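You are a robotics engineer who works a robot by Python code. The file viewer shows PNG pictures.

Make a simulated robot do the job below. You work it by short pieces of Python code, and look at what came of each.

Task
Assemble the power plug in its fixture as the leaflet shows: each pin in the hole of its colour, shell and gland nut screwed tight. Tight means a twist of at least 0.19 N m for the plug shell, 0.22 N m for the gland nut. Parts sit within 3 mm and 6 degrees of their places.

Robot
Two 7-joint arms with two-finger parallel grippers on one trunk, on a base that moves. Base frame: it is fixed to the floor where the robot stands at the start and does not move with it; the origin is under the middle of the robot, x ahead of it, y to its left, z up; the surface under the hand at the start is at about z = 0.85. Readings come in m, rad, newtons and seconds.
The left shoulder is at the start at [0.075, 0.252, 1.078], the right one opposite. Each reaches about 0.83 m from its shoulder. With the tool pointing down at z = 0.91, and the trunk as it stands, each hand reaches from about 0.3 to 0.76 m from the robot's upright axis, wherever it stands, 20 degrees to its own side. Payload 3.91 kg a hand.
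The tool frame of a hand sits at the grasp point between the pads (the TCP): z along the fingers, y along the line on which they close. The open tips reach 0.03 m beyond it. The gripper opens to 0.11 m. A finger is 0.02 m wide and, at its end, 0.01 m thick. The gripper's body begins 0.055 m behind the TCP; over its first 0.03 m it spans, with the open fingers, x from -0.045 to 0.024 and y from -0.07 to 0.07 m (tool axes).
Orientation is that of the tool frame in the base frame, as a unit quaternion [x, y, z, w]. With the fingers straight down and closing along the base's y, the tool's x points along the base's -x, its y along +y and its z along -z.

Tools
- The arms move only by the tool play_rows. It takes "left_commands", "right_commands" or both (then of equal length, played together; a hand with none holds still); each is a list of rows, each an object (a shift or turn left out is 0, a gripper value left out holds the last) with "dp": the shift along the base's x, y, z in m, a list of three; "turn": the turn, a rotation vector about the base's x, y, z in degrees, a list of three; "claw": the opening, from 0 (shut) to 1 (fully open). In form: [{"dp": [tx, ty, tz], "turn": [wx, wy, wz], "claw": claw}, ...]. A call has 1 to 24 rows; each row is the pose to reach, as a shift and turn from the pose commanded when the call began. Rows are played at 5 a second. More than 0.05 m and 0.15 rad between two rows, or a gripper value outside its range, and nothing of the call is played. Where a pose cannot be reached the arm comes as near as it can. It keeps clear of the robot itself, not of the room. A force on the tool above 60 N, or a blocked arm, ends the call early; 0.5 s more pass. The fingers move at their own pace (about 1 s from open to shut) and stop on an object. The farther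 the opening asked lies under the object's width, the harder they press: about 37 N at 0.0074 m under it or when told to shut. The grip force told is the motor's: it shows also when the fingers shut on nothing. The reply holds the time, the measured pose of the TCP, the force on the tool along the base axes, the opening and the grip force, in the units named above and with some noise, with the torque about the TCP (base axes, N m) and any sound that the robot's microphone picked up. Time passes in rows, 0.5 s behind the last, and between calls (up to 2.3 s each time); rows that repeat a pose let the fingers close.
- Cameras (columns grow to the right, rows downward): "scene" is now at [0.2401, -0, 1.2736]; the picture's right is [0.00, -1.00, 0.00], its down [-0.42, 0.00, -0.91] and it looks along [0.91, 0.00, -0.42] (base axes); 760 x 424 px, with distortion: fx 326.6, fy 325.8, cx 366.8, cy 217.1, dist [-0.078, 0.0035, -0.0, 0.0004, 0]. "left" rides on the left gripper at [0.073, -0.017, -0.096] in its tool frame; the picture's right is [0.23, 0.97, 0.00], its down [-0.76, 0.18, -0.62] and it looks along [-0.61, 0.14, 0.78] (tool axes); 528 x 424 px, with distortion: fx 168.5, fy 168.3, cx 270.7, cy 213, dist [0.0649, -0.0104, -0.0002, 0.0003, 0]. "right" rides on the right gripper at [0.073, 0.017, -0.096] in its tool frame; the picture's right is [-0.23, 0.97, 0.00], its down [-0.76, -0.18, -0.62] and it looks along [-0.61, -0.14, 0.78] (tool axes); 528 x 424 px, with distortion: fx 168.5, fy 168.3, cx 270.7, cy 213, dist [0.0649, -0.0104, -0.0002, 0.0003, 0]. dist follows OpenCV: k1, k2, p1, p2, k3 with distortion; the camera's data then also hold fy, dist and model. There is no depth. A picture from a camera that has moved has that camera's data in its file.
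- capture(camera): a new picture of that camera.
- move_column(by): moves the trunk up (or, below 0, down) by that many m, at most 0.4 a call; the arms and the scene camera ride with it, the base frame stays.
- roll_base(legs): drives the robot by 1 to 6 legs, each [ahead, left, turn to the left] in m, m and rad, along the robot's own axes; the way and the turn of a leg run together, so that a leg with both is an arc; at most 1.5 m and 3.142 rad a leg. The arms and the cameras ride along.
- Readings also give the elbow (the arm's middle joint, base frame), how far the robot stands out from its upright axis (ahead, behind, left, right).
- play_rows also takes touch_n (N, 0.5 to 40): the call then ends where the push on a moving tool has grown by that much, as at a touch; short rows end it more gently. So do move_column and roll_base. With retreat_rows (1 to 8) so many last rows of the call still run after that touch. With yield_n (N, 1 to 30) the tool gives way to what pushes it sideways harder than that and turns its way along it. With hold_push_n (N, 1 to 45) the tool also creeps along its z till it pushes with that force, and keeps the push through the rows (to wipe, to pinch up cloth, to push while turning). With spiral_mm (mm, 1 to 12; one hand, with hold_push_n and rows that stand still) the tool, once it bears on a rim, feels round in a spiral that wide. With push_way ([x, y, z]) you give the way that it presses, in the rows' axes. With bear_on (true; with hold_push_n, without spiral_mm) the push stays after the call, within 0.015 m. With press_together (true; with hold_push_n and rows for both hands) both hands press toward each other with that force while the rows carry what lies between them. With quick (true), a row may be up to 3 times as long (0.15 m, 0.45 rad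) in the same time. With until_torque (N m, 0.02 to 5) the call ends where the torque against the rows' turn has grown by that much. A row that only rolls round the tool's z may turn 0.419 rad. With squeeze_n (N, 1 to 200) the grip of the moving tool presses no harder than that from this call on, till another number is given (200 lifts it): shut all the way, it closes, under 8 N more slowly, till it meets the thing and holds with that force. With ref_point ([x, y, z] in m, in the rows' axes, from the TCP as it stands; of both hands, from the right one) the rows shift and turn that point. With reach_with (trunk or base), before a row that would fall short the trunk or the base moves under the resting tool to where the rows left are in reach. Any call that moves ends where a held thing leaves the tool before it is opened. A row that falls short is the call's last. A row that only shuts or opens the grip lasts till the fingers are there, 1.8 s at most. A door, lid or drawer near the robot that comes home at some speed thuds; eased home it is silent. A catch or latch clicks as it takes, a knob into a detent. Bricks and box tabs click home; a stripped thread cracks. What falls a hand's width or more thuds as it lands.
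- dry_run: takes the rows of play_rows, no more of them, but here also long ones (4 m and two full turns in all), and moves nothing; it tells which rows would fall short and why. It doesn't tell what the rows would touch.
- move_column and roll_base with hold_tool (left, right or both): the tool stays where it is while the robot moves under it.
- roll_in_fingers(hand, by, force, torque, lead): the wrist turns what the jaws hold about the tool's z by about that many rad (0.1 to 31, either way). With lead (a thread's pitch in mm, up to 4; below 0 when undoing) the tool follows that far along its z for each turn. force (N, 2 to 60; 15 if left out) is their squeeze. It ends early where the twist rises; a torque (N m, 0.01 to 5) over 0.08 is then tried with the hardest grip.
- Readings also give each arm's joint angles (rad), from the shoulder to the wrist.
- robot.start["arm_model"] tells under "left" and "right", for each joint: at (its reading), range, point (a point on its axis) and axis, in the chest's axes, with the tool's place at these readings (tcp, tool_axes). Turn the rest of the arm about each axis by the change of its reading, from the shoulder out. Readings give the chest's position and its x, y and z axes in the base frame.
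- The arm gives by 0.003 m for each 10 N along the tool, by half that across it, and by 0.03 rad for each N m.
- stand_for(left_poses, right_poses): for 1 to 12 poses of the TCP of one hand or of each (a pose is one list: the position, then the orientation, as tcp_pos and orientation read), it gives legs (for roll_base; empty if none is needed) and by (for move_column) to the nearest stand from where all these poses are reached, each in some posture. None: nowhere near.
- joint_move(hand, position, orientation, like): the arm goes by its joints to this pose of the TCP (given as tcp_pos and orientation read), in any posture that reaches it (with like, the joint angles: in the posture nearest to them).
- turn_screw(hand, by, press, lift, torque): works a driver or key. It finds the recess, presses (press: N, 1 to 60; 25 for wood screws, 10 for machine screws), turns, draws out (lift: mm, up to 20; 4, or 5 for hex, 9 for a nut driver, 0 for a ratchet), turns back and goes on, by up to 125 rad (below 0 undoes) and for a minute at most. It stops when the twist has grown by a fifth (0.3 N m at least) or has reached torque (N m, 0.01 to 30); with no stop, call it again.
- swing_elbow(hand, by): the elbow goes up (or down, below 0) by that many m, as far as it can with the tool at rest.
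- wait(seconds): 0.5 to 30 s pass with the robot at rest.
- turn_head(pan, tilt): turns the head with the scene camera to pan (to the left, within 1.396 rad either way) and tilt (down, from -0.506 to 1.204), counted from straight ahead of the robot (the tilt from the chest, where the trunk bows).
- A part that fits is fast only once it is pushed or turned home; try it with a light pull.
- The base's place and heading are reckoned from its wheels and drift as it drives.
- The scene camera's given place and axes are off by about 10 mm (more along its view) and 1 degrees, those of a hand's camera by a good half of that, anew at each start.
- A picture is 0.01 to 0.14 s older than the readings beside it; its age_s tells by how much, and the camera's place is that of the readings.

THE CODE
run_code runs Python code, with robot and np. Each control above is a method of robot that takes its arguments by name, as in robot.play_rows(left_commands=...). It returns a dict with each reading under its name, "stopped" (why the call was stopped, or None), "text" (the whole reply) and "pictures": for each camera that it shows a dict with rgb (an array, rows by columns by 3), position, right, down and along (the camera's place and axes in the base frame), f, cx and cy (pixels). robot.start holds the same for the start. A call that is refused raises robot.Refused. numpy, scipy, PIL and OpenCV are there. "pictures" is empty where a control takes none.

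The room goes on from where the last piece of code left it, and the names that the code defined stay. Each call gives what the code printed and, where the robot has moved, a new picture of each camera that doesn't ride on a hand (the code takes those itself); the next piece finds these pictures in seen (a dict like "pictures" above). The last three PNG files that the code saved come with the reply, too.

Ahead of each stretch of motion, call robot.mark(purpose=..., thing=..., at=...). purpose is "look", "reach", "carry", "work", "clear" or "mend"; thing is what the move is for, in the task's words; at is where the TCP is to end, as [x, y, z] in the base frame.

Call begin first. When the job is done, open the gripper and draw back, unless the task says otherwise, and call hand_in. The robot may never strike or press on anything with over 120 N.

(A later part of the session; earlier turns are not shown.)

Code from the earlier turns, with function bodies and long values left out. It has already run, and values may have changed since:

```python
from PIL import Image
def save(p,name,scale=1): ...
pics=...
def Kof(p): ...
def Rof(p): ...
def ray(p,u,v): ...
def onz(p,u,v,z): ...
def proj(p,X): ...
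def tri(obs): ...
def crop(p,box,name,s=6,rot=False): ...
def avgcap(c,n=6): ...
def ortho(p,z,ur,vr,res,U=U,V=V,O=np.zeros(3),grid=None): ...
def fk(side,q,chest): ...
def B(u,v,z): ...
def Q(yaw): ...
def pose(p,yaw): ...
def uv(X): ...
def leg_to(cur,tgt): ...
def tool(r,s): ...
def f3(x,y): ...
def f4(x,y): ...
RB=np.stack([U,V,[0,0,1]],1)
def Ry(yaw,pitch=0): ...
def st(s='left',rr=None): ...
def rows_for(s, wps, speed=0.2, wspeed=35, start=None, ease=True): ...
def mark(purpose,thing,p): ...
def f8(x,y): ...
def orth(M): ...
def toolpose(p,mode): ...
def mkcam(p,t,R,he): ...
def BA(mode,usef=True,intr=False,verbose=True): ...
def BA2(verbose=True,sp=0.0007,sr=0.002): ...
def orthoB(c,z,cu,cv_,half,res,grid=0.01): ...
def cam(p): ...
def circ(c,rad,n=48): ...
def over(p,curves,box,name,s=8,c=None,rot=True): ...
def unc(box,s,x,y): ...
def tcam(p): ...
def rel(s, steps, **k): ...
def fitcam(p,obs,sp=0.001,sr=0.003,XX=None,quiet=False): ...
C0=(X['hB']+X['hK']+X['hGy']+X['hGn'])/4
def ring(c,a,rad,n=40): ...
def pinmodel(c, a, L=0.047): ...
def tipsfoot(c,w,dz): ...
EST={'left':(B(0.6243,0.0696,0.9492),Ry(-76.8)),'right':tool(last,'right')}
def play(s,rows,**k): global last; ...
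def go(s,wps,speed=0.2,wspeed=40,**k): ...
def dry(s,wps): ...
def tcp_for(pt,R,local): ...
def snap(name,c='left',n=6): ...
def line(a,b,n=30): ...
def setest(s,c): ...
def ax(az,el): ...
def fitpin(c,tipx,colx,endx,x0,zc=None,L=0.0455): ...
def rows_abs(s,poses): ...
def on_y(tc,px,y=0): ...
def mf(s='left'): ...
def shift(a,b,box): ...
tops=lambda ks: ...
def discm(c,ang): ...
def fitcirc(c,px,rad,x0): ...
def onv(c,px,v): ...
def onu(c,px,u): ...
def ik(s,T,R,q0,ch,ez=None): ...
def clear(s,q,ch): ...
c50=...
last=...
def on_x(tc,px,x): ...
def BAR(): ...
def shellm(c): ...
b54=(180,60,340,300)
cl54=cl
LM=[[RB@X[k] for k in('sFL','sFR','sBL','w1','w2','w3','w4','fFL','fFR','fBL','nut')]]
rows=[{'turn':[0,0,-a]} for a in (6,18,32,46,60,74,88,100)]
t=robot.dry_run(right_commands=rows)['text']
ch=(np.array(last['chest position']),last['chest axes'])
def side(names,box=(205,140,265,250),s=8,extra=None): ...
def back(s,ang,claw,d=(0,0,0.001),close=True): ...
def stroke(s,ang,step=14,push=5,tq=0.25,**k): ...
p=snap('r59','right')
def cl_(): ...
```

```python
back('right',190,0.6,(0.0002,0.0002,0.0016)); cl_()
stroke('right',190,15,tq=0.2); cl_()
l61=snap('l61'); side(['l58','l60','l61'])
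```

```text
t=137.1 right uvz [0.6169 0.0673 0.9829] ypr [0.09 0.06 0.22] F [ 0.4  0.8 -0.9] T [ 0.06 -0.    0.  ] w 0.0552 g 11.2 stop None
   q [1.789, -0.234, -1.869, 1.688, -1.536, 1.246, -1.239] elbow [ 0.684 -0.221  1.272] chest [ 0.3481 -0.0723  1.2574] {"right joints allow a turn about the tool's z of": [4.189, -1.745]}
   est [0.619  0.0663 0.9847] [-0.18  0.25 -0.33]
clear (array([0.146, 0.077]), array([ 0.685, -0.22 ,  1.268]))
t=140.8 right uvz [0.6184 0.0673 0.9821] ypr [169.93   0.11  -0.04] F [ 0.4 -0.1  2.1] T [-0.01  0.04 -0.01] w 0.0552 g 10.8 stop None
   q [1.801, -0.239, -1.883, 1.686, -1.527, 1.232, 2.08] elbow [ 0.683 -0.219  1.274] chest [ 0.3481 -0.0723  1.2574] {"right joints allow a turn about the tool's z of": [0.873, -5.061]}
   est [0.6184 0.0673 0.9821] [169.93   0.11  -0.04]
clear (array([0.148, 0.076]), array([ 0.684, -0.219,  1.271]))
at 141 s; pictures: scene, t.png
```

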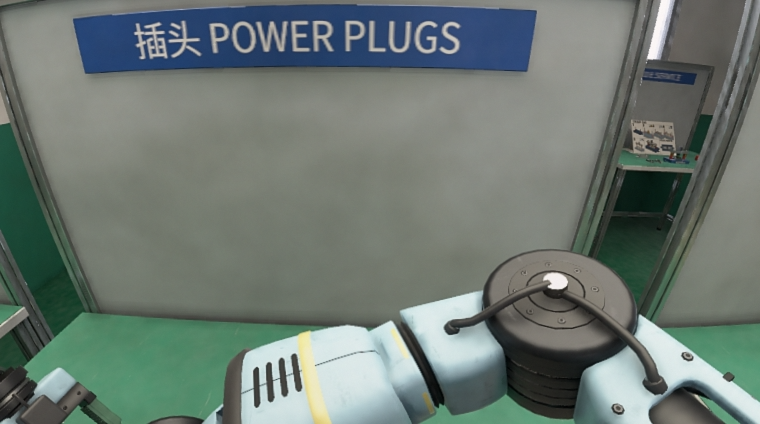

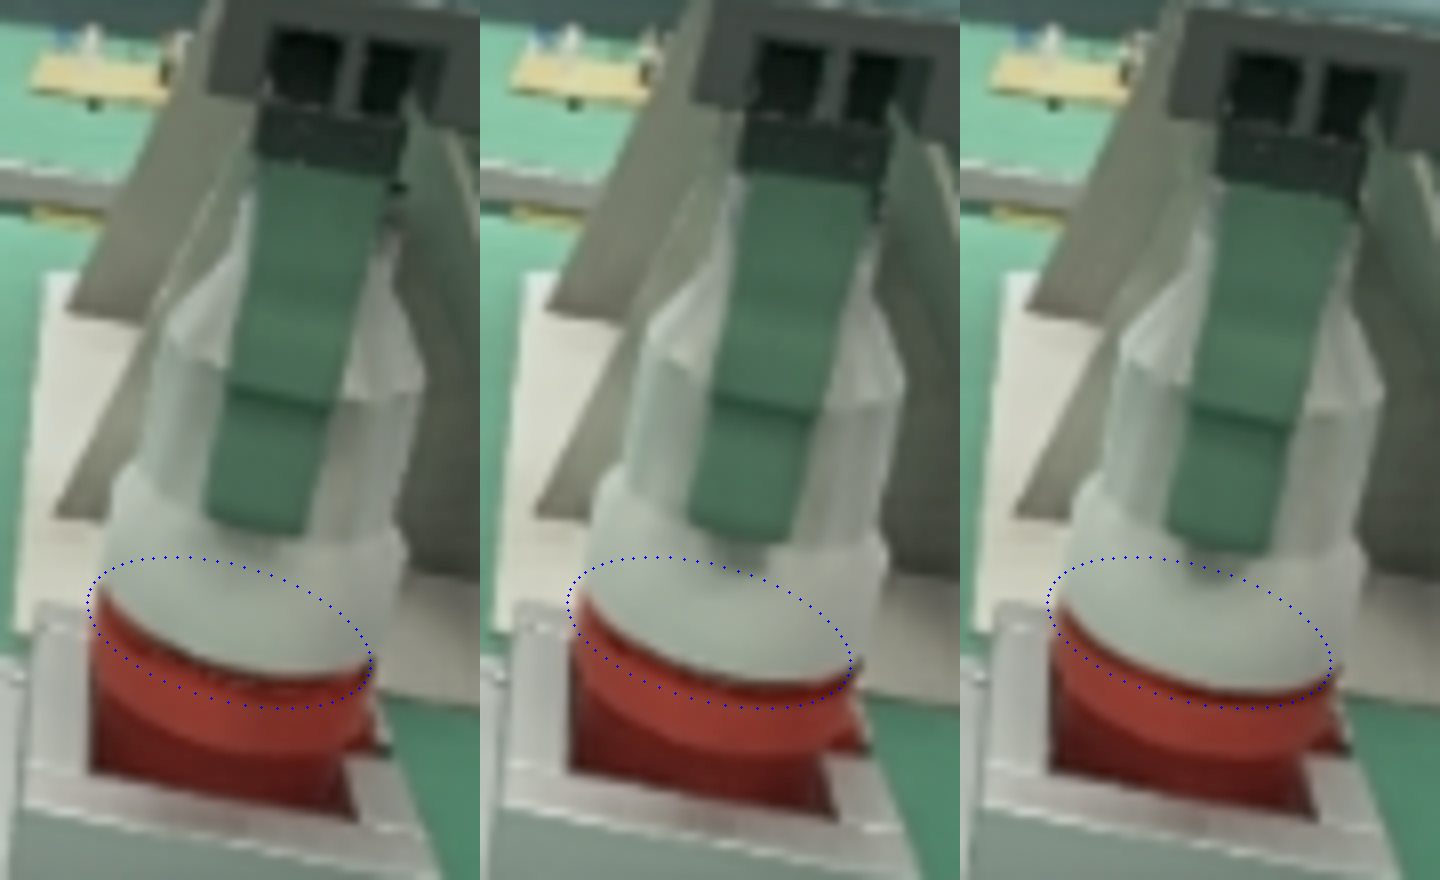

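```python
back('right',190,0.6,(0,0,0.0012)); cl_()
stroke('right',190,12,tq=0.16); cl_()
l62=snap('l62'); side(['l60','l61','l62'])
```

```text
t=145.9 right uvz [0.6184 0.0673 0.9825] ypr [-0.02  0.06  0.22] F [0.1 0.2 0.3] T [ 0.01 -0.06 -0.04] w 0.0548 g 10.5 stop None
   q [1.758, -0.225, -1.85, 1.686, -1.566, 1.278, -1.237] elbow [ 0.687 -0.219  1.259] chest [ 0.3481 -0.0723  1.2574] {"right joints allow a turn about the tool's z of": [4.189, -1.745]}
   est [0.6184 0.0673 0.9833] [-0.07  0.11 -0.04]
clear (array([0.138, 0.074]), array([ 0.686, -0.223,  1.259]))
t=149.7 right uvz [0.6184 0.0669 0.9804] ypr [169.83   0.07   0.22] F [-0.2 -1.   5.7] T [-0.03  0.02  0.06] w 0.0548 g 11.1 stop None
   q [1.728, -0.222, -1.833, 1.681, -1.588, 1.311, 2.077] elbow [ 0.685 -0.224  1.251] chest [ 0.348  -0.0725  1.2574] {"right joints allow a turn about the tool's z of": [0.873, -5.061]}
   est [0.6184 0.0669 0.9804] [169.83   0.07   0.22]
clear (array([0.131, 0.071]), array([ 0.686, -0.224,  1.25 ]))
at 150 s; pictures: scene, t.png
```

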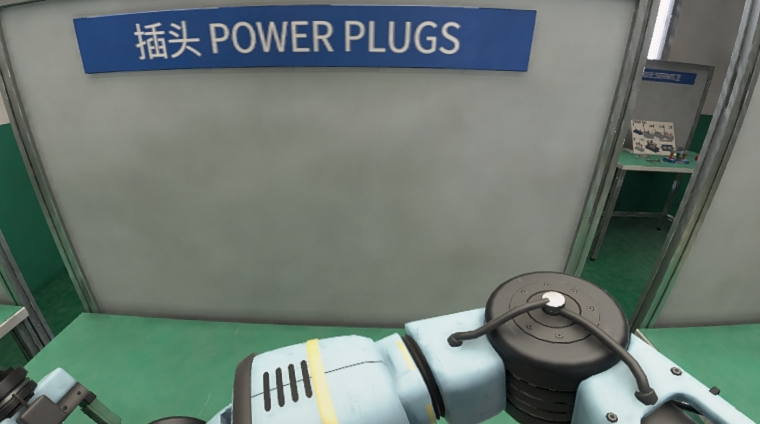

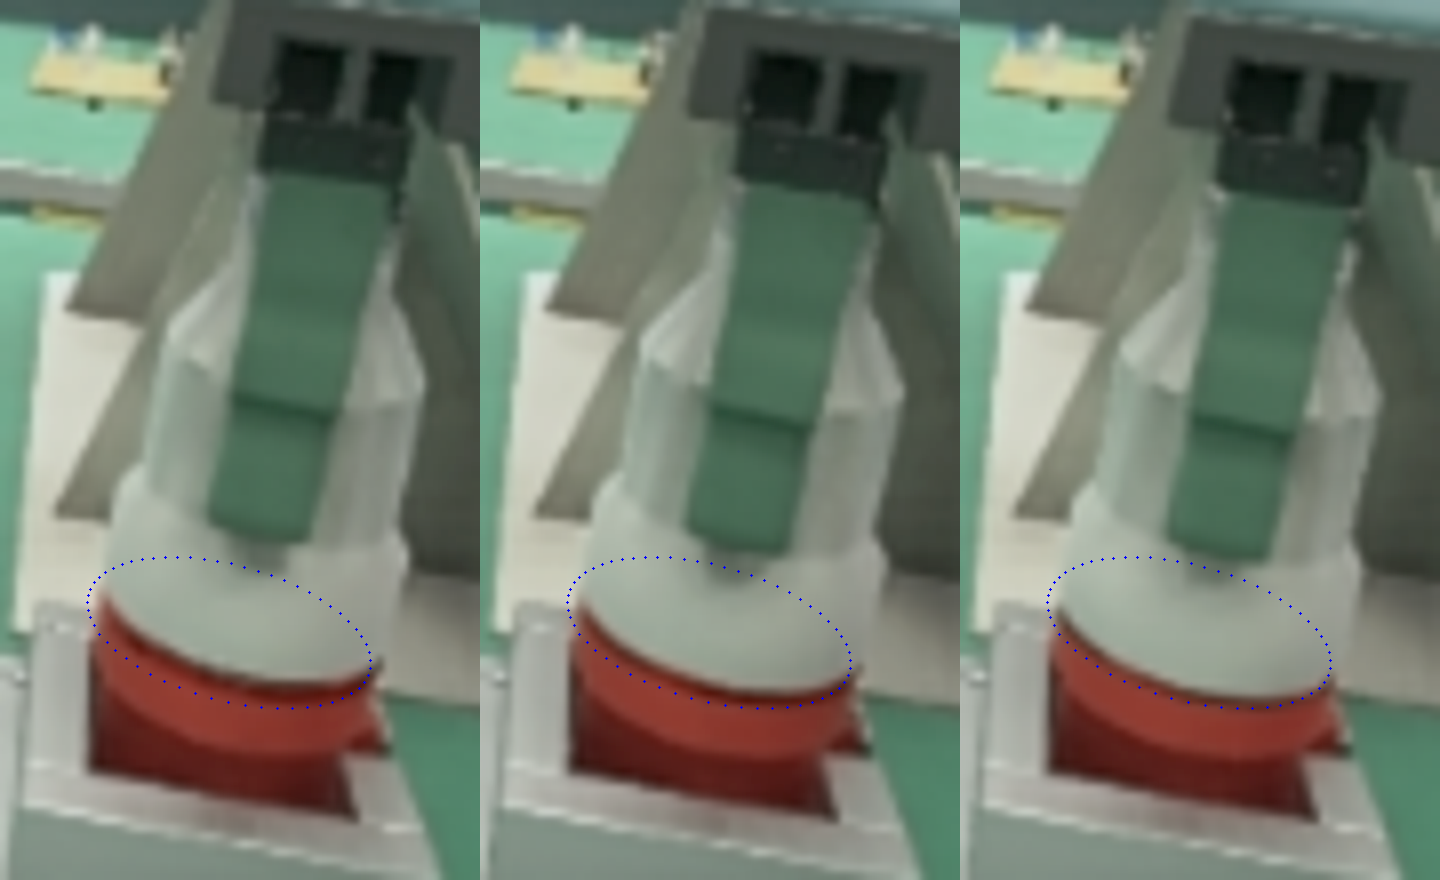

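```python
back('right',190,0.6,(0,0,0.002),close=False)
last=robot.swing_elbow(hand='right',by=0.05); st('right'); cl_()
rel('right',[(0,0,0,0,0)])
stroke('right',190,11,tq=0.16); cl_()
l63=snap('l63'); side(['l61','l62','l63'])
```

```text
t=153.2 right uvz [0.6158 0.0658 0.9806] ypr [ 0.12 -0.17 -0.19] F [-0.6  0.  -0.9] T [-0.01 -0.02  0.01] w 0.0662 g 0.0 stop None
   q [1.731, -0.222, -1.834, 1.686, -1.592, 1.306, -1.236] elbow [ 0.686 -0.223  1.252] chest [ 0.3481 -0.0723  1.2574] {"right joints allow a turn about the tool's z of": [4.189, -1.745]}
   est [0.6184 0.0669 0.9824] [-0.17  0.07  0.22]
t=154.2 right uvz [0.6155 0.0659 0.9804] ypr [-0.02 -0.03 -0.11] F [ 0.4 -0.  -0.7] T [-0.    0.01 -0.02] w 0.0662 g 0.0 stop None
   q [1.934, -0.288, -1.976, 1.691, -1.408, 1.093, -1.244] elbow [ 0.675 -0.204  1.304] chest [ 0.3484 -0.0724  1.2567] {}
clear (array([0.177, 0.083]), array([ 0.675, -0.204,  1.307]))
t=155.7 right uvz [0.6161 0.0659 0.981 ] ypr [-0.02 -0.14 -0.08] F [ 0.3  0.1 -0.2] T [ 0.01  0.   -0.01] w 0.0535 g 10.6 stop None
   q [1.932, -0.286, -1.974, 1.689, -1.41, 1.094, -1.244] elbow [ 0.675 -0.204  1.304] chest [ 0.3483 -0.0726  1.2568] {'left_mean force': [-0.1, -0.1, 0.2], 'right_mean force': [0.0, -0.02, -0.08], "right joints allow a turn about the tool's z of": [0.349, -1.745]}
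   est [0.6184 0.0669 0.9824] [-0.17  0.07  0.22]
t=159.8 right uvz [0.6173 0.066  0.9798] ypr [170.08   0.25   0.03] F [-0.6 -1.1  4.3] T [-0.04 -0.02  0.04] w 0.0535 g 11.0 stop None
   q [1.972, -0.311, -2.014, 1.682, -1.36, 1.04, 2.051] elbow [ 0.67  -0.199  1.319] chest [ 0.3475 -0.0725  1.2585] {"right joints allow a turn about the tool's z of": [0.0, -5.061]}
   est [0.6173 0.066  0.9798] [170.08   0.25   0.03]
clear (array([0.188, 0.086]), array([ 0.669, -0.198,  1.32 ]))
at 160 s; pictures: scene, t.png
```

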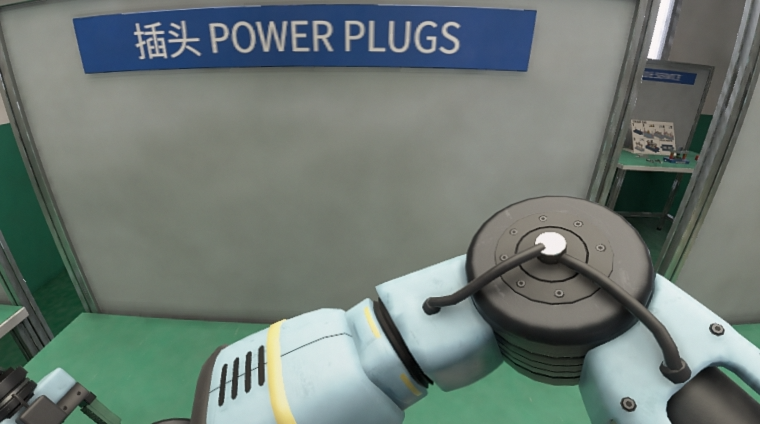

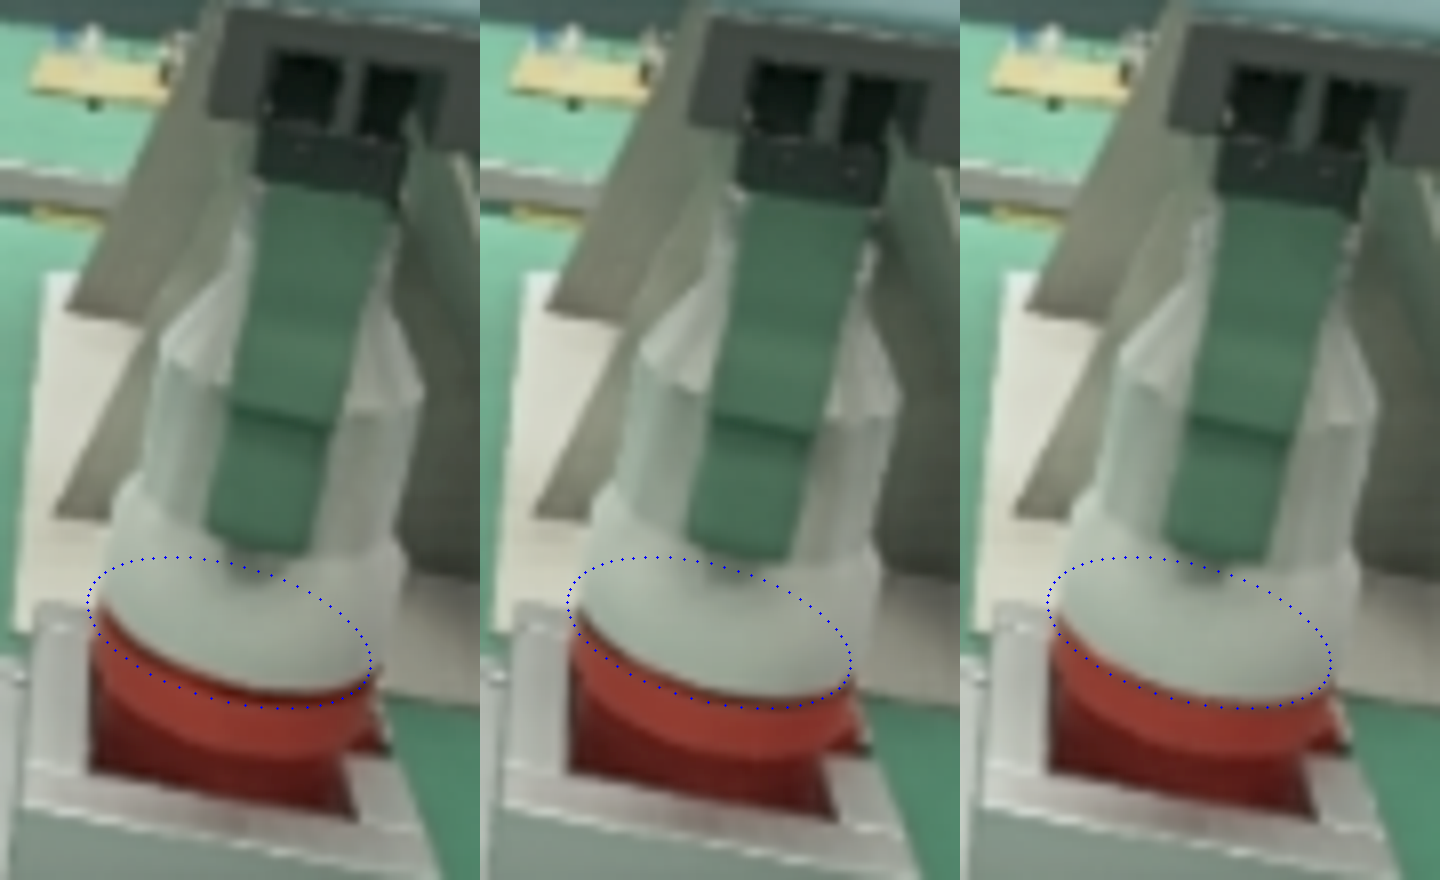

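```python
back('right',180,0.6,(0,0,0.0015)); cl_()
stroke('right',138,6,push=4,tq=0.15); cl_()
l64=snap('l64'); side(['l62','l63','l64']); r64=snap('r64','right')
```

```text
t=164.5 right uvz [0.6186 0.0654 0.98  ] ypr [-10.07  -0.14   0.29] F [0.6 0.9 1.2] T [-0.02 -0.    0.02] w 0.0535 g 11.1 stop None
   q [1.819, -0.246, -1.904, 1.684, -1.513, 1.204, -1.063] elbow [ 0.685 -0.216  1.276] chest [ 0.3473 -0.0723  1.2587] {"right joints allow a turn about the tool's z of": [3.142, -1.92]}
   est [0.6173 0.066  0.9813] [-9.92  0.25  0.03]
clear (array([0.154, 0.077]), array([ 0.682, -0.216,  1.278]))
t=169.2 right uvz [0.6186 0.0657 0.979 ] ypr [-124.57   -0.22   -0.05] F [ 0.2  1.  -0.3] T [ 0.04  0.02 -0.09] w 0.0535 g 11.1 stop stopped in row 21 (right hand): the torque grew by the amount asked; the commanded pose is now the measured one
   q [1.841, -0.257, -1.922, 1.682, -1.485, 1.182, 0.929] elbow [ 0.679 -0.214  1.282] chest [ 0.3475 -0.072   1.2586] {"right joints allow a turn about the tool's z of": [2.094, -3.84], 'stopped in row 21 (right hand)': 'the torque grew by the amount asked; the commanded pose is now the measured one'}
   est [0.6186 0.0657 0.979 ] [-124.57   -0.22   -0.05]
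clear (array([0.159, 0.078]), array([ 0.681, -0.213,  1.284]))
at 169 s; pictures: scene, t.png
```

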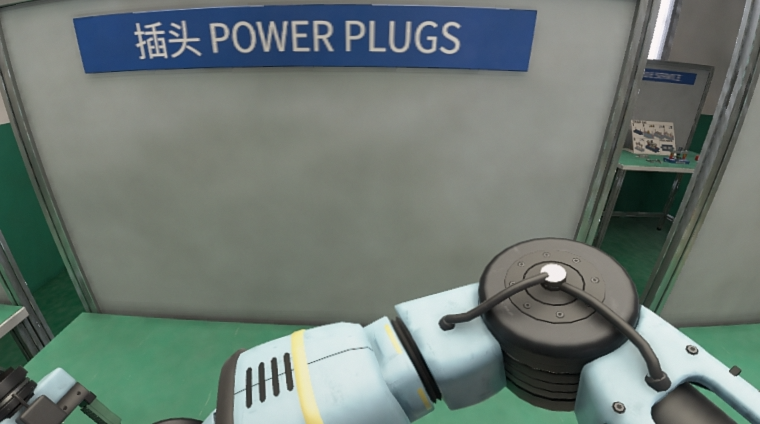

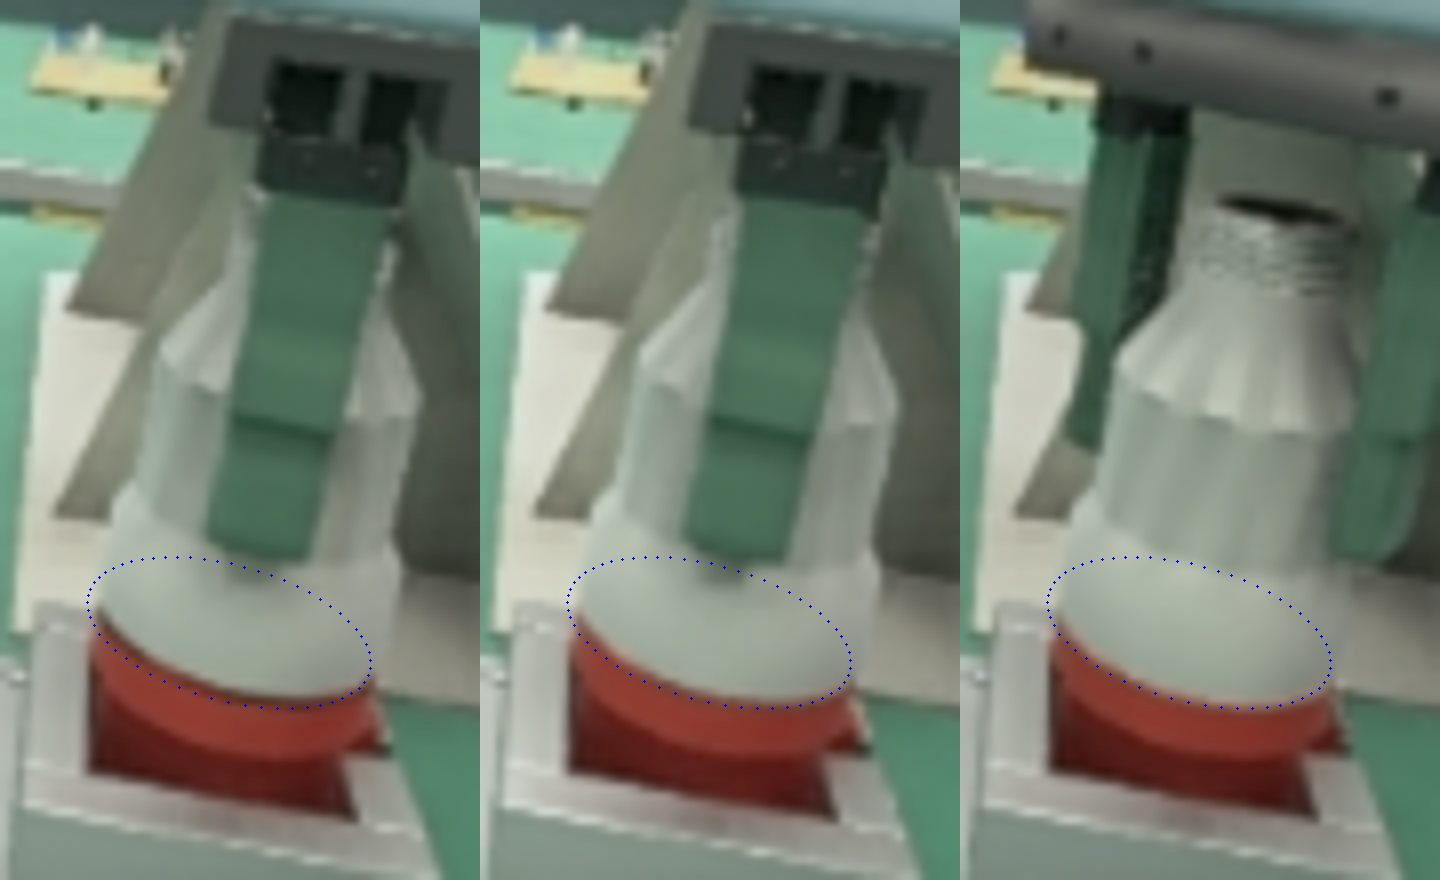

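```python
play('right',[{'turn':[0,0,-a]} for a in (0.7,1.4,2.1,3.0)],until_torque=0.45)
print(last['text'].split('head pan')[1])
```

```text
t=170.1 right uvz [0.6179 0.0654 0.9787] ypr [-126.71    0.11    0.03] F [ 0.5  1.5 -0.3] T [ 0.07 -0.02 -0.01] w 0.0535 g 11.3 stop None
   q [1.843, -0.251, -1.923, 1.689, -1.491, 1.176, 0.974] elbow [ 0.681 -0.217  1.284] chest [ 0.3474 -0.0721  1.2587] {"right joints allow a turn about the tool's z of": [1.92, -3.84]}
   est [0.6186 0.0657 0.979 ] [-127.57   -0.22   -0.05]
, tilt: [0.0, 0.436]
at 170 s; pictures: scene
```

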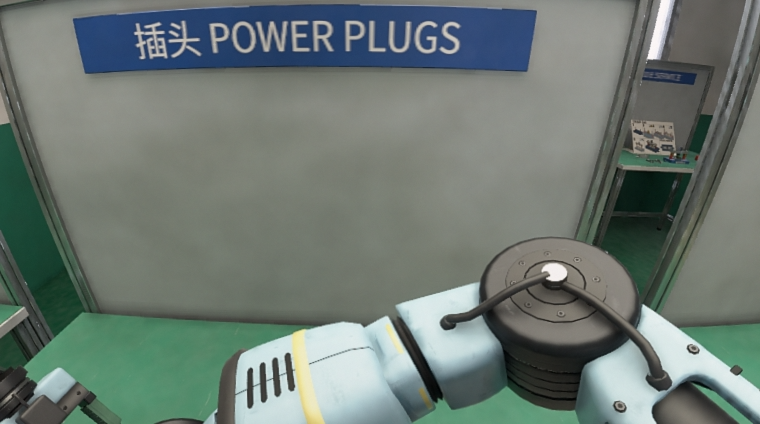

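```python
play('right',[{'turn':[0,0,-a]} for a in (1,2.2,3.5,4.8,6.0)],until_torque=0.4)
r65=snap('r65','right')
def pair(names,box,s=6):
    ims=[]
    for n in names:
        over(pics[n],[],box,'t.png',s); ims.append(np.array(Image.open('t.png')))
    Image.fromarray(np.hstack(ims)).save('t.png')
pair(['r64','r65'],(215,100,335,270))
```

```text
t=172.4 right uvz [0.6174 0.0659 0.9776] ypr [-132.55   -0.26    0.19] F [ 0.2 -2.4 -0.3] T [-0.06  0.06  0.32] w 0.0535 g 11.0 stop None
   q [1.843, -0.262, -1.925, 1.676, -1.48, 1.183, 1.07] elbow [ 0.679 -0.208  1.286] chest [ 0.3475 -0.0728  1.2587] {"right joints allow a turn about the tool's z of": [1.92, -4.014]}
   est [0.6186 0.0657 0.979 ] [-133.57   -0.22   -0.05]
at 172 s; pictures: scene, t.png
```

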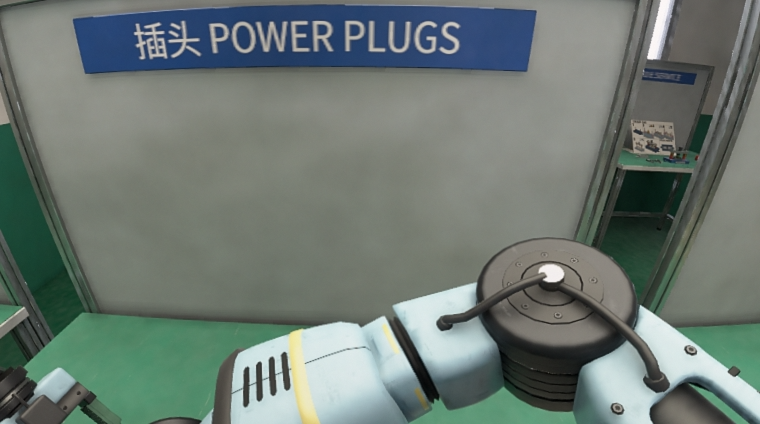

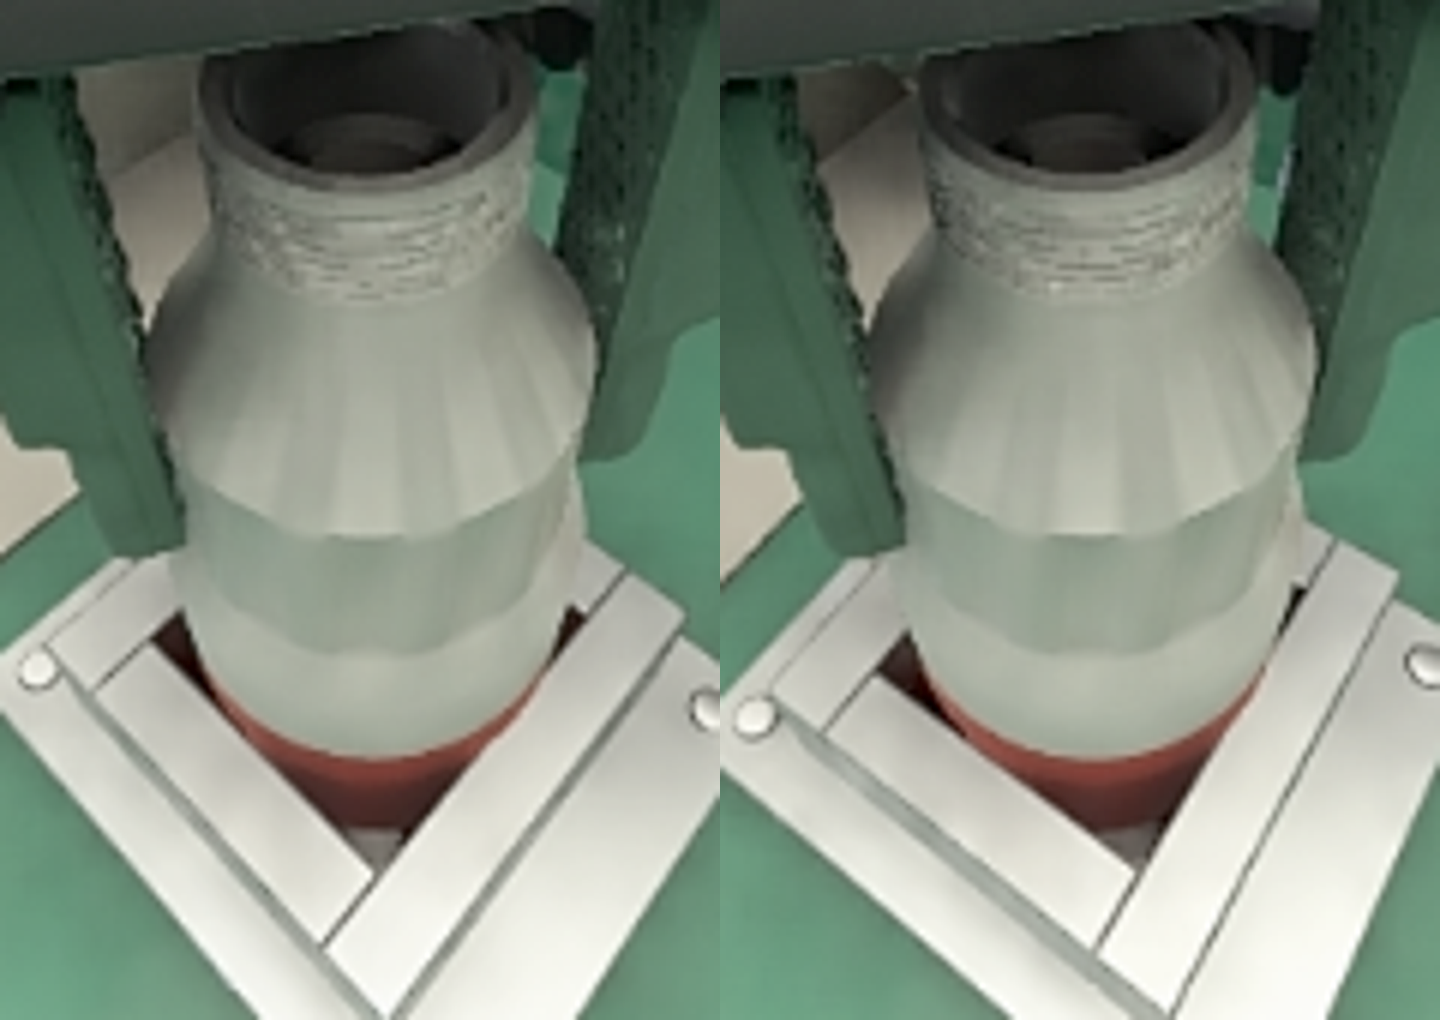

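```python
mark('clear','plug shell',(0.6186,0.0657,1.065))
rel('right',[(0,0,0,0,0.62),(0,0,0.01,0,0.62),(0,0,0.032,6,0.62),(0,0,0.056,14,0.58),(0.002,0,0.076,22,0.5),(0.008,-0.002,0.088,28,0.42)])
p=snap('r66','right',10); over(p,shellm([*C0[:2],0.9157])+LM,(205,70,345,220),'a.png',7)
l66=snap('l66'); side(['l64','l66'])
ch=(np.array(last['chest position']),last['chest axes']); q0=np.array(last['right_joint angles'])
Rs=Ry(5,20); SEAL=np.array([0.9955,-0.208,0.8615]); Ts=tcp_for(SEAL,Rs,(0,0,0.029)); print(Ts)
qg,e=ik('right',Ts,Rs,np.array([1.76,0.1,-2.45,0.95,-1.2,0.6,-2.5]),ch); print(qg,e,clear('right',qg,ch))
Th=Ts+[-0.012,-0.001,0.065]; qh,e=ik('right',Th,Rs,qg,ch); print(qh,e,clear('right',qh,ch))
for f in np.linspace(0,1,9):
    q=q0+(qh-q0)*f; P,R=fk('right',q,ch); print((P[-1]@RB).round(3),uv(P[-1]+R@[0.1,0.02,-0.1]).round(3),clear('right',q,ch))
```

```text
t=174.4 right uvz [0.6256 0.0608 1.067 ] ypr [-105.23   -0.09    0.21] F [-1.3 -0.9  0.8] T [-0.01  0.    0.01] w 0.0502 g 0.0 stop None
   q [1.951, -0.19, -1.74, 1.712, -1.37, 1.333, 0.55] elbow [ 0.681 -0.234  1.326] chest [ 0.3474 -0.0723  1.2587] {"right joints allow a turn about the tool's z of": [2.443, -3.491]}
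   est [0.6266 0.0637 1.067 ] [-105.57   -0.22   -0.05]
[ 0.9856 -0.2089  0.8888]
[ 1.7572  0.0933 -2.4856  0.96   -1.2008  0.6101 -2.4045] 0.00029953970319400935 (array([0.127, 0.141]), array([ 0.7  , -0.338,  1.245]))
[ 1.9438  0.1445 -2.4984  1.1722 -1.2078  0.6379 -2.3245] 0.0007076947132426701 (array([0.174, 0.186]), array([ 0.696, -0.355,  1.306]))
[0.625 0.063 1.068] [0.67  0.154 1.168] (array([0.189, 0.153]), array([ 0.681, -0.233,  1.325]))
[0.667 0.052 1.046] [0.691 0.149 1.147] (array([0.187, 0.137]), array([ 0.685, -0.247,  1.323]))
[0.711 0.034 1.025] [0.712 0.133 1.129] (array([0.185, 0.132]), array([ 0.688, -0.262,  1.32 ]))
[0.758 0.011 1.005] [0.732 0.104 1.11 ] (array([0.183, 0.145]), array([ 0.691, -0.277,  1.318]))
[ 0.804 -0.02   0.988] [0.752 0.064 1.091] (array([0.181, 0.165]), array([ 0.694, -0.292,  1.316]))
[ 0.85  -0.058  0.974] [0.773 0.012 1.071] (array([0.179, 0.176]), array([ 0.695, -0.307,  1.313]))
[ 0.895 -0.102  0.963] [ 0.794 -0.05   1.05 ] (array([0.178, 0.182]), array([ 0.696, -0.323,  1.311]))
[ 0.936 -0.153  0.956] [ 0.818 -0.121  1.03 ] (array([0.176, 0.185]), array([ 0.696, -0.339,  1.309]))
[ 0.974 -0.21   0.954] [ 0.844 -0.201  1.014] (array([0.174, 0.186]), array([ 0.696, -0.355,  1.306]))
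at 174 s; pictures: scene, a.png, t.png
```

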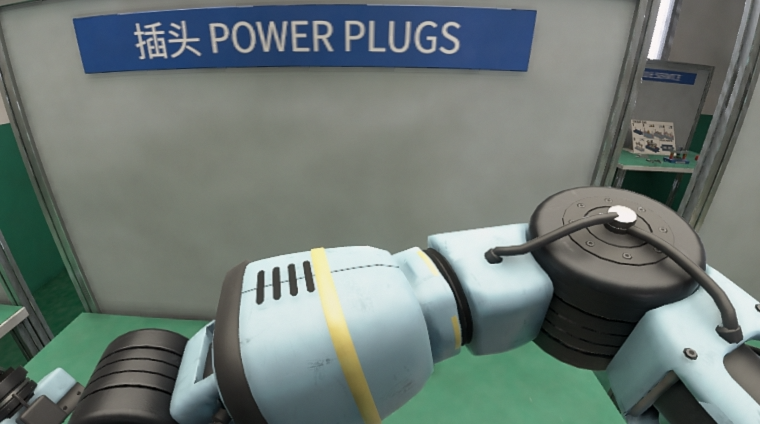

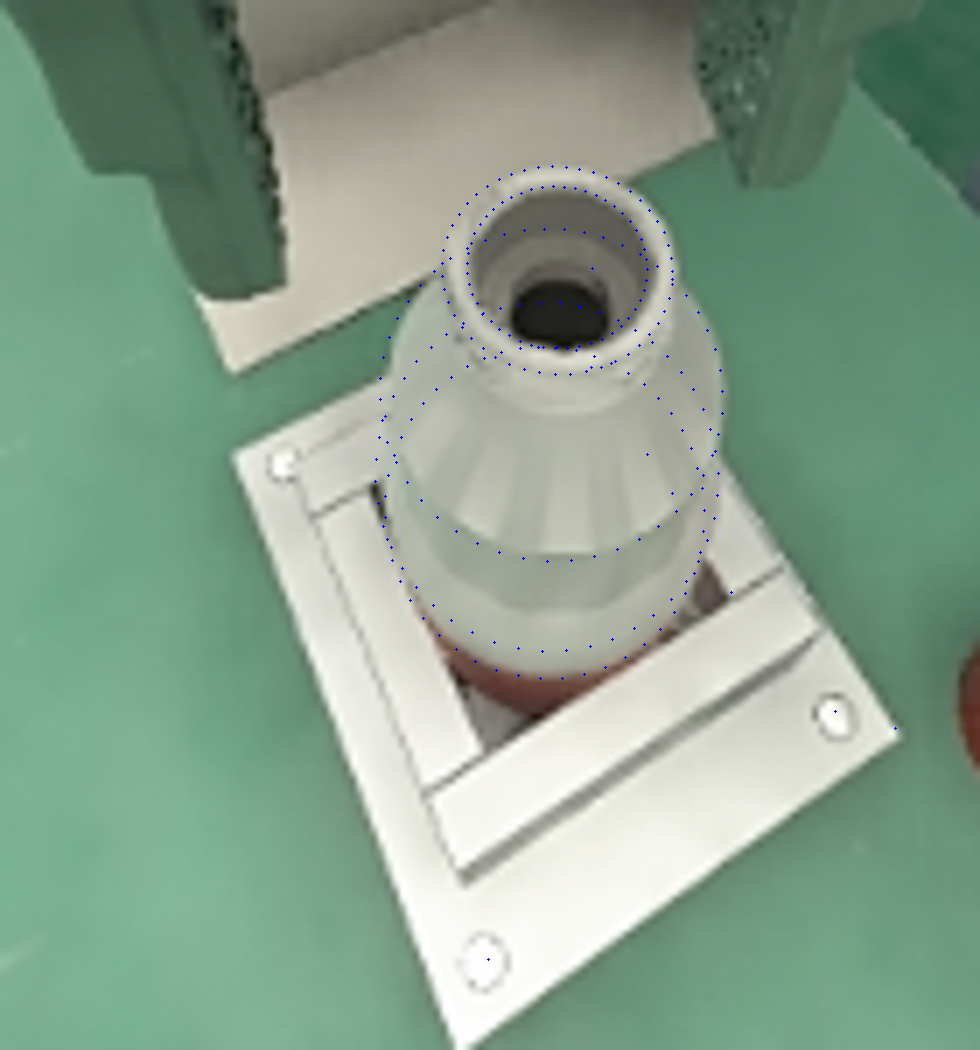

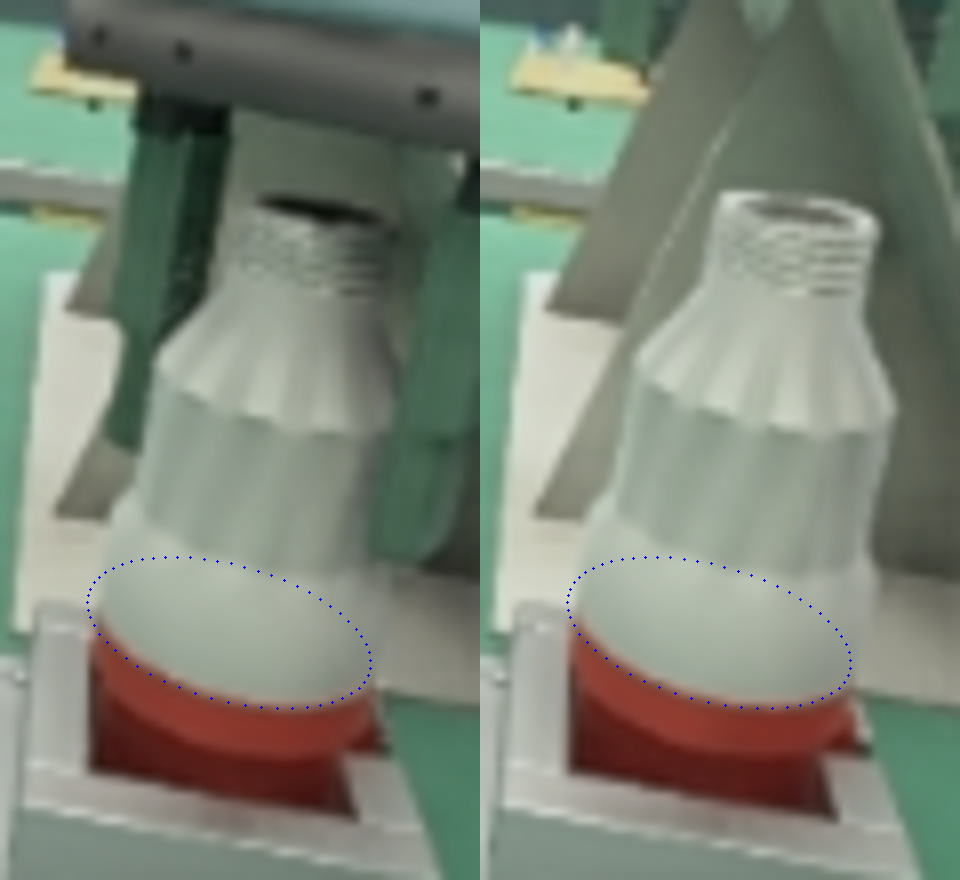

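```python
mark('reach','black seal',Ts)
Th=Ts+[-0.008,-0.001,0.055]
go('right',[((0.69,0.035,1.068),Ry(-78,3),0.42),((0.84,-0.08,1.03),Ry(-35,11),0.42),((0.955,-0.195,0.972),Ry(-2,18),0.42),(Th,Rs,0.42)],speed=0.18); cl_()
p=snap('r67','right',10)
def sealm(c,r_=0.011,h=0.019): return [circ(c,r_),circ(np.array(c)+[0,0,h],r_)]
bse=(220,110,330,220); over(p,sealm([0.9955,-0.208,0.8515]),bse,'a.png',9)
```

```text
t=178.1 right uvz [ 0.977  -0.2098  0.9424] ypr [  5.35 -20.07  -0.45] F [-0.1  0.2  0. ] T [-0.01  0.02 -0.01] w 0.0476 g 0.0 stop None
   q [1.669, 0.318, -1.941, 1.141, -1.731, 0.955, -2.292] elbow [ 0.693 -0.405  1.228] chest [ 0.3472 -0.0723  1.2588] {"right joints allow a turn about the tool's z of": [5.411, -0.698]}
   est [ 0.9776 -0.2099  0.9438] [  5. -20.  -0.]
clear (array([0.114, 0.125]), array([ 0.69 , -0.403,  1.229]))
at 178 s; pictures: scene, a.png
```

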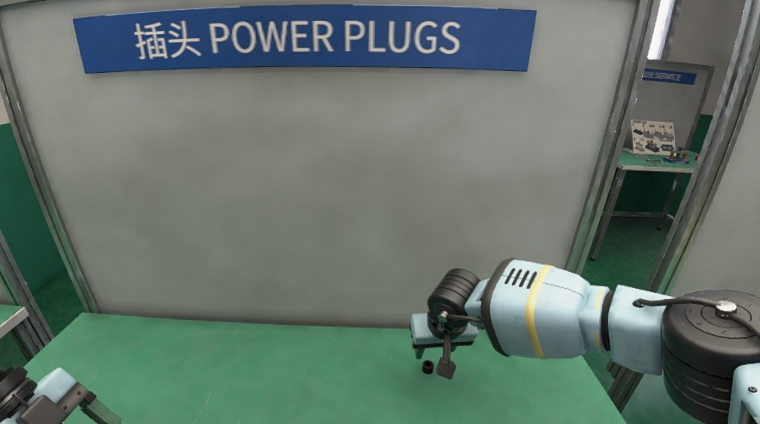

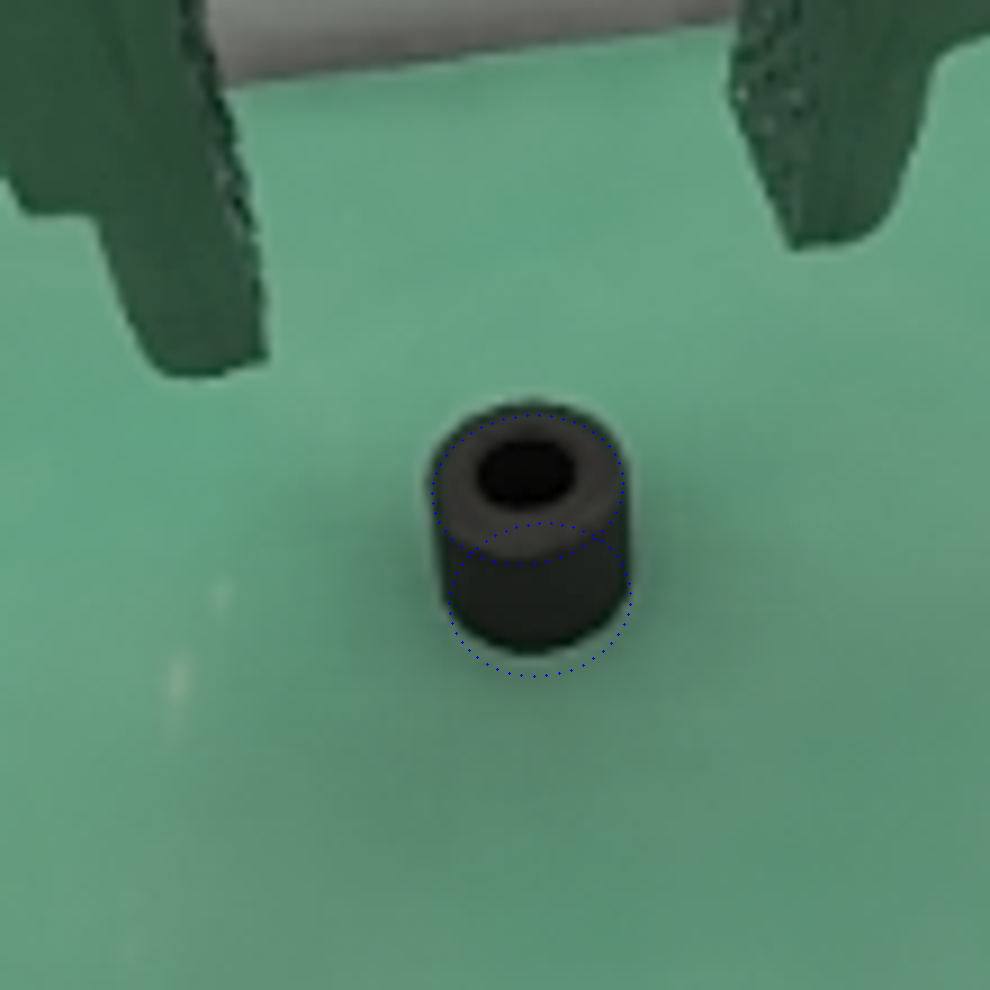

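```python
c=cam(p)
for h in(0.016,0.018,0.020): print(h,uv(onz(c,*unc(bse,9,526,475),0.8515+h)))
print('near bottom',uv(onz(c,*unc(bse,9,533,654),0.8515)),'width',np.linalg.norm(onz(c,*unc(bse,9,428,495),0.868)-onz(c,*unc(bse,9,630,470),0.868)))
c66=cam(pics['r66']); b66=(205,70,345,220); A=onz(c66,*unc(b66,7,556,187),1.0127); o,dd=ray(c66,*unc(b66,7,558,233)); t=np.linalg.norm((A-o)[:2])/np.linalg.norm(dd[:2]); print('ledge depth',1.0127-(o[2]+t*dd[2]))
last=robot.swing_elbow(hand='right',by=0.055); st('right'); cl_()
SEAL=uv(onz(c,*unc(bse,9,526,475),0.8700)); Ts=tcp_for([SEAL[0]+0.001,SEAL[1],0.8605],Rs,(0,0,0.029)); print(Ts)
go('right',[(Ts+[-0.001,0,0.018],None,0.38),(Ts,None,0.33)],speed=0.07); cl_()
p=snap('r68','right',10); bse2=(225,140,325,235); over(p,sealm([SEAL[0],SEAL[1],0.8515],0.0117,0.0185),bse2,'a.png',9)
```

```text
0.016 [ 0.9999 -0.2081  0.8675]
0.018 [ 0.9981 -0.2081  0.8695]
0.02 [ 0.9962 -0.208   0.8715]
near bottom [ 0.9877 -0.2061  0.8515] width 0.0239276218444611
ledge depth 0.0132343625684328
t=179.4 right uvz [ 0.9767 -0.2094  0.9422] ypr [  5.32 -20.16  -0.31] F [ 0.2  0.2 -0.2] T [-0.02 -0.    0.05] w 0.0476 g 0.0 stop None
   q [1.864, 0.195, -2.358, 1.145, -1.374, 0.714, -2.292] elbow [ 0.699 -0.369  1.285] chest [ 0.3476 -0.0724  1.2586] {}
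clear (array([0.156, 0.17 ]), array([ 0.697, -0.369,  1.282]))
[ 0.9887 -0.2089  0.8878]
t=180.8 right uvz [ 0.9886 -0.2102  0.887 ] ypr [  5.31 -19.76  -0.15] F [ 0.4 -1.2  0.5] T [-0.02  0.01 -0.01] w 0.0388 g 0.1 stop None
   q [1.651, 0.183, -2.19, 0.939, -1.497, 0.761, -2.381] elbow [ 0.698 -0.361  1.217] chest [ 0.3474 -0.0724  1.2587] {"right joints allow a turn about the tool's z of": [5.411, -0.524]}
   est [ 0.9887 -0.2089  0.8878] [  5. -20.  -0.]
clear (array([0.103, 0.117]), array([ 0.696, -0.362,  1.216]))
at 181 s; pictures: scene, a.png
```

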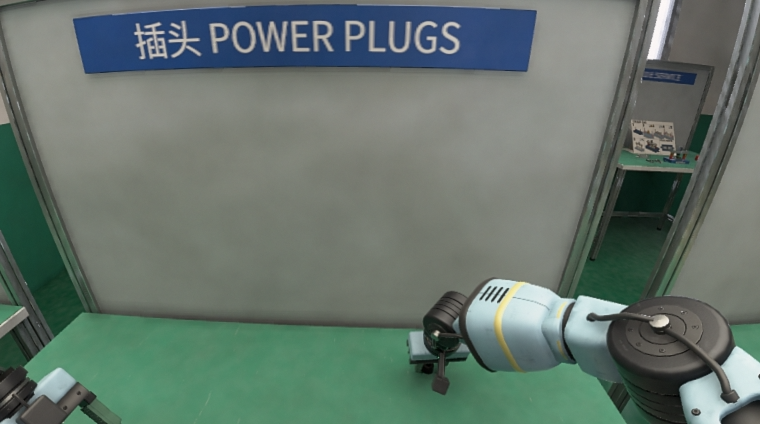

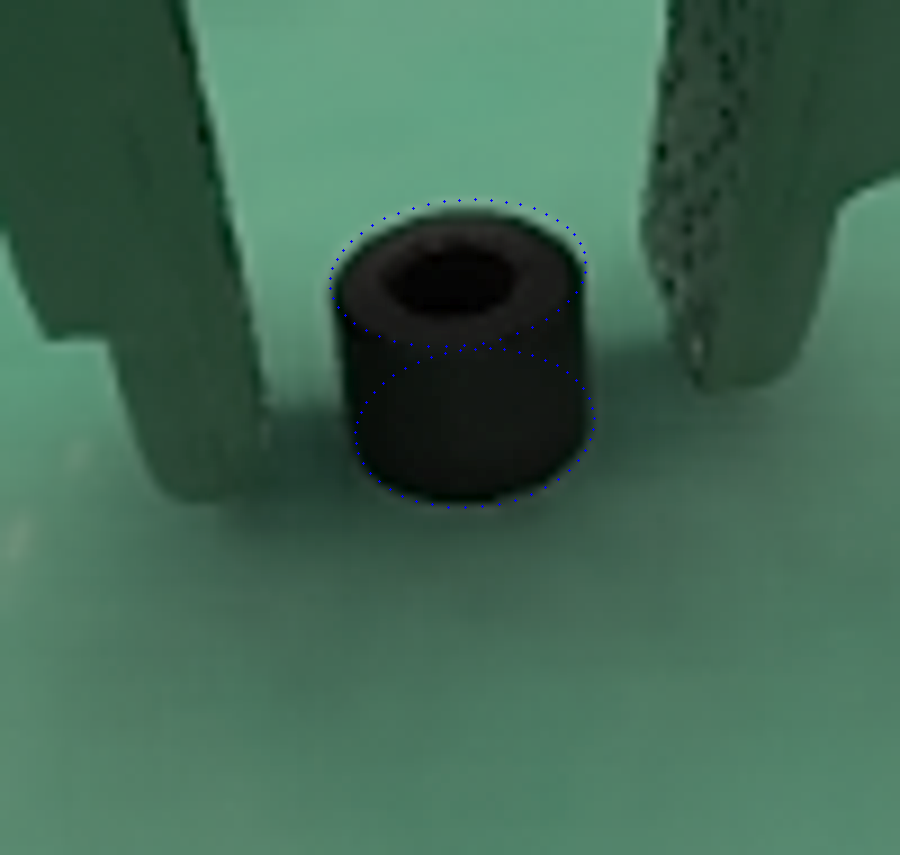

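```python
rel('right',[(0,0.0003,0,0,0)],squeeze_n=14)
p=snap('r69','right',10); over(p,sealm([SEAL[0],SEAL[1],0.8515],0.0117,0.0175),bse2,'a.png',9)
print('torso front',onv(c50,f3(1310,175),0.03))
ch=(np.array(last['chest position']),last['chest axes'])
for ya in(15,0,-15,-30):
    Rn=Ry(ya,20); Tn=tcp_for([0.6201,0.0674,1.0127+0.009],Rn,(0,0,0.029)); q,e=ik('right',Tn-[0,0,0.006],Rn,np.array([1.9,-0.2,-1.8,1.8,-1.4,1.2,-1.2]),ch); print(ya,Tn,q.round(2),clear('right',q,ch))
    dry('right',[((0.95,-0.19,0.97),Rs),((0.75,-0.03,1.1),Rn),(Tn+[0,0,0.03],Rn),(Tn-[0,0,0.007],Rn)])
```

```text
t=182.5 right uvz [ 0.9888 -0.2096  0.8878] ypr [  5.43 -19.76  -0.17] F [ 0.3 -0.1  0.1] T [ 0.   -0.01  0.02] w 0.0231 g 10.4 stop None
   q [1.651, 0.182, -2.19, 0.939, -1.499, 0.761, -2.379] elbow [ 0.698 -0.36   1.215] chest [ 0.3473 -0.0724  1.2587] {"right joints allow a turn about the tool's z of": [5.411, -0.524]}
   est [ 0.9887 -0.2086  0.8878] [  5. -20.  -0.]
torso front [0.4091 0.03   1.0641]
15 [0.6105 0.0648 1.049 ] [ 2.06 -0.28 -1.86  1.92 -1.72  1.22 -1.16] (array([0.211, 0.141]), array([ 0.663, -0.206,  1.354]))
every row is in reach
0 [0.6102 0.0674 1.049 ] [ 2.08 -0.34 -1.86  1.86 -1.65  1.29 -0.94] (array([0.214, 0.147]), array([ 0.655, -0.188,  1.355]))
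every row is in reach
-15 [0.6105 0.07   1.049 ] [ 2.07 -0.38 -1.85  1.78 -1.57  1.36 -0.75] (array([0.212, 0.151]), array([ 0.65 , -0.174,  1.351]))
every row is in reach
-30 [0.6115 0.0724 1.049 ] [ 1.89 -0.38 -1.77  1.69 -1.63  1.59 -0.56] (array([0.174, 0.137]), array([ 0.661, -0.174,  1.301]))
right hand would fall short: row 3, 4 (row 3: the arm would meet the robot's body; short by 0.021 m and 0.0 rad; no clear posture reaches the last pose from here; it does with the base 0.0 m ahead and 0.1 to the left; it does with the tool turned by [0.227, 0.14, 0.0] rad about the base axes; with reach_with the robot looks for a place from which the rows are in reach)
at 182 s; pictures: scene, a.png
```

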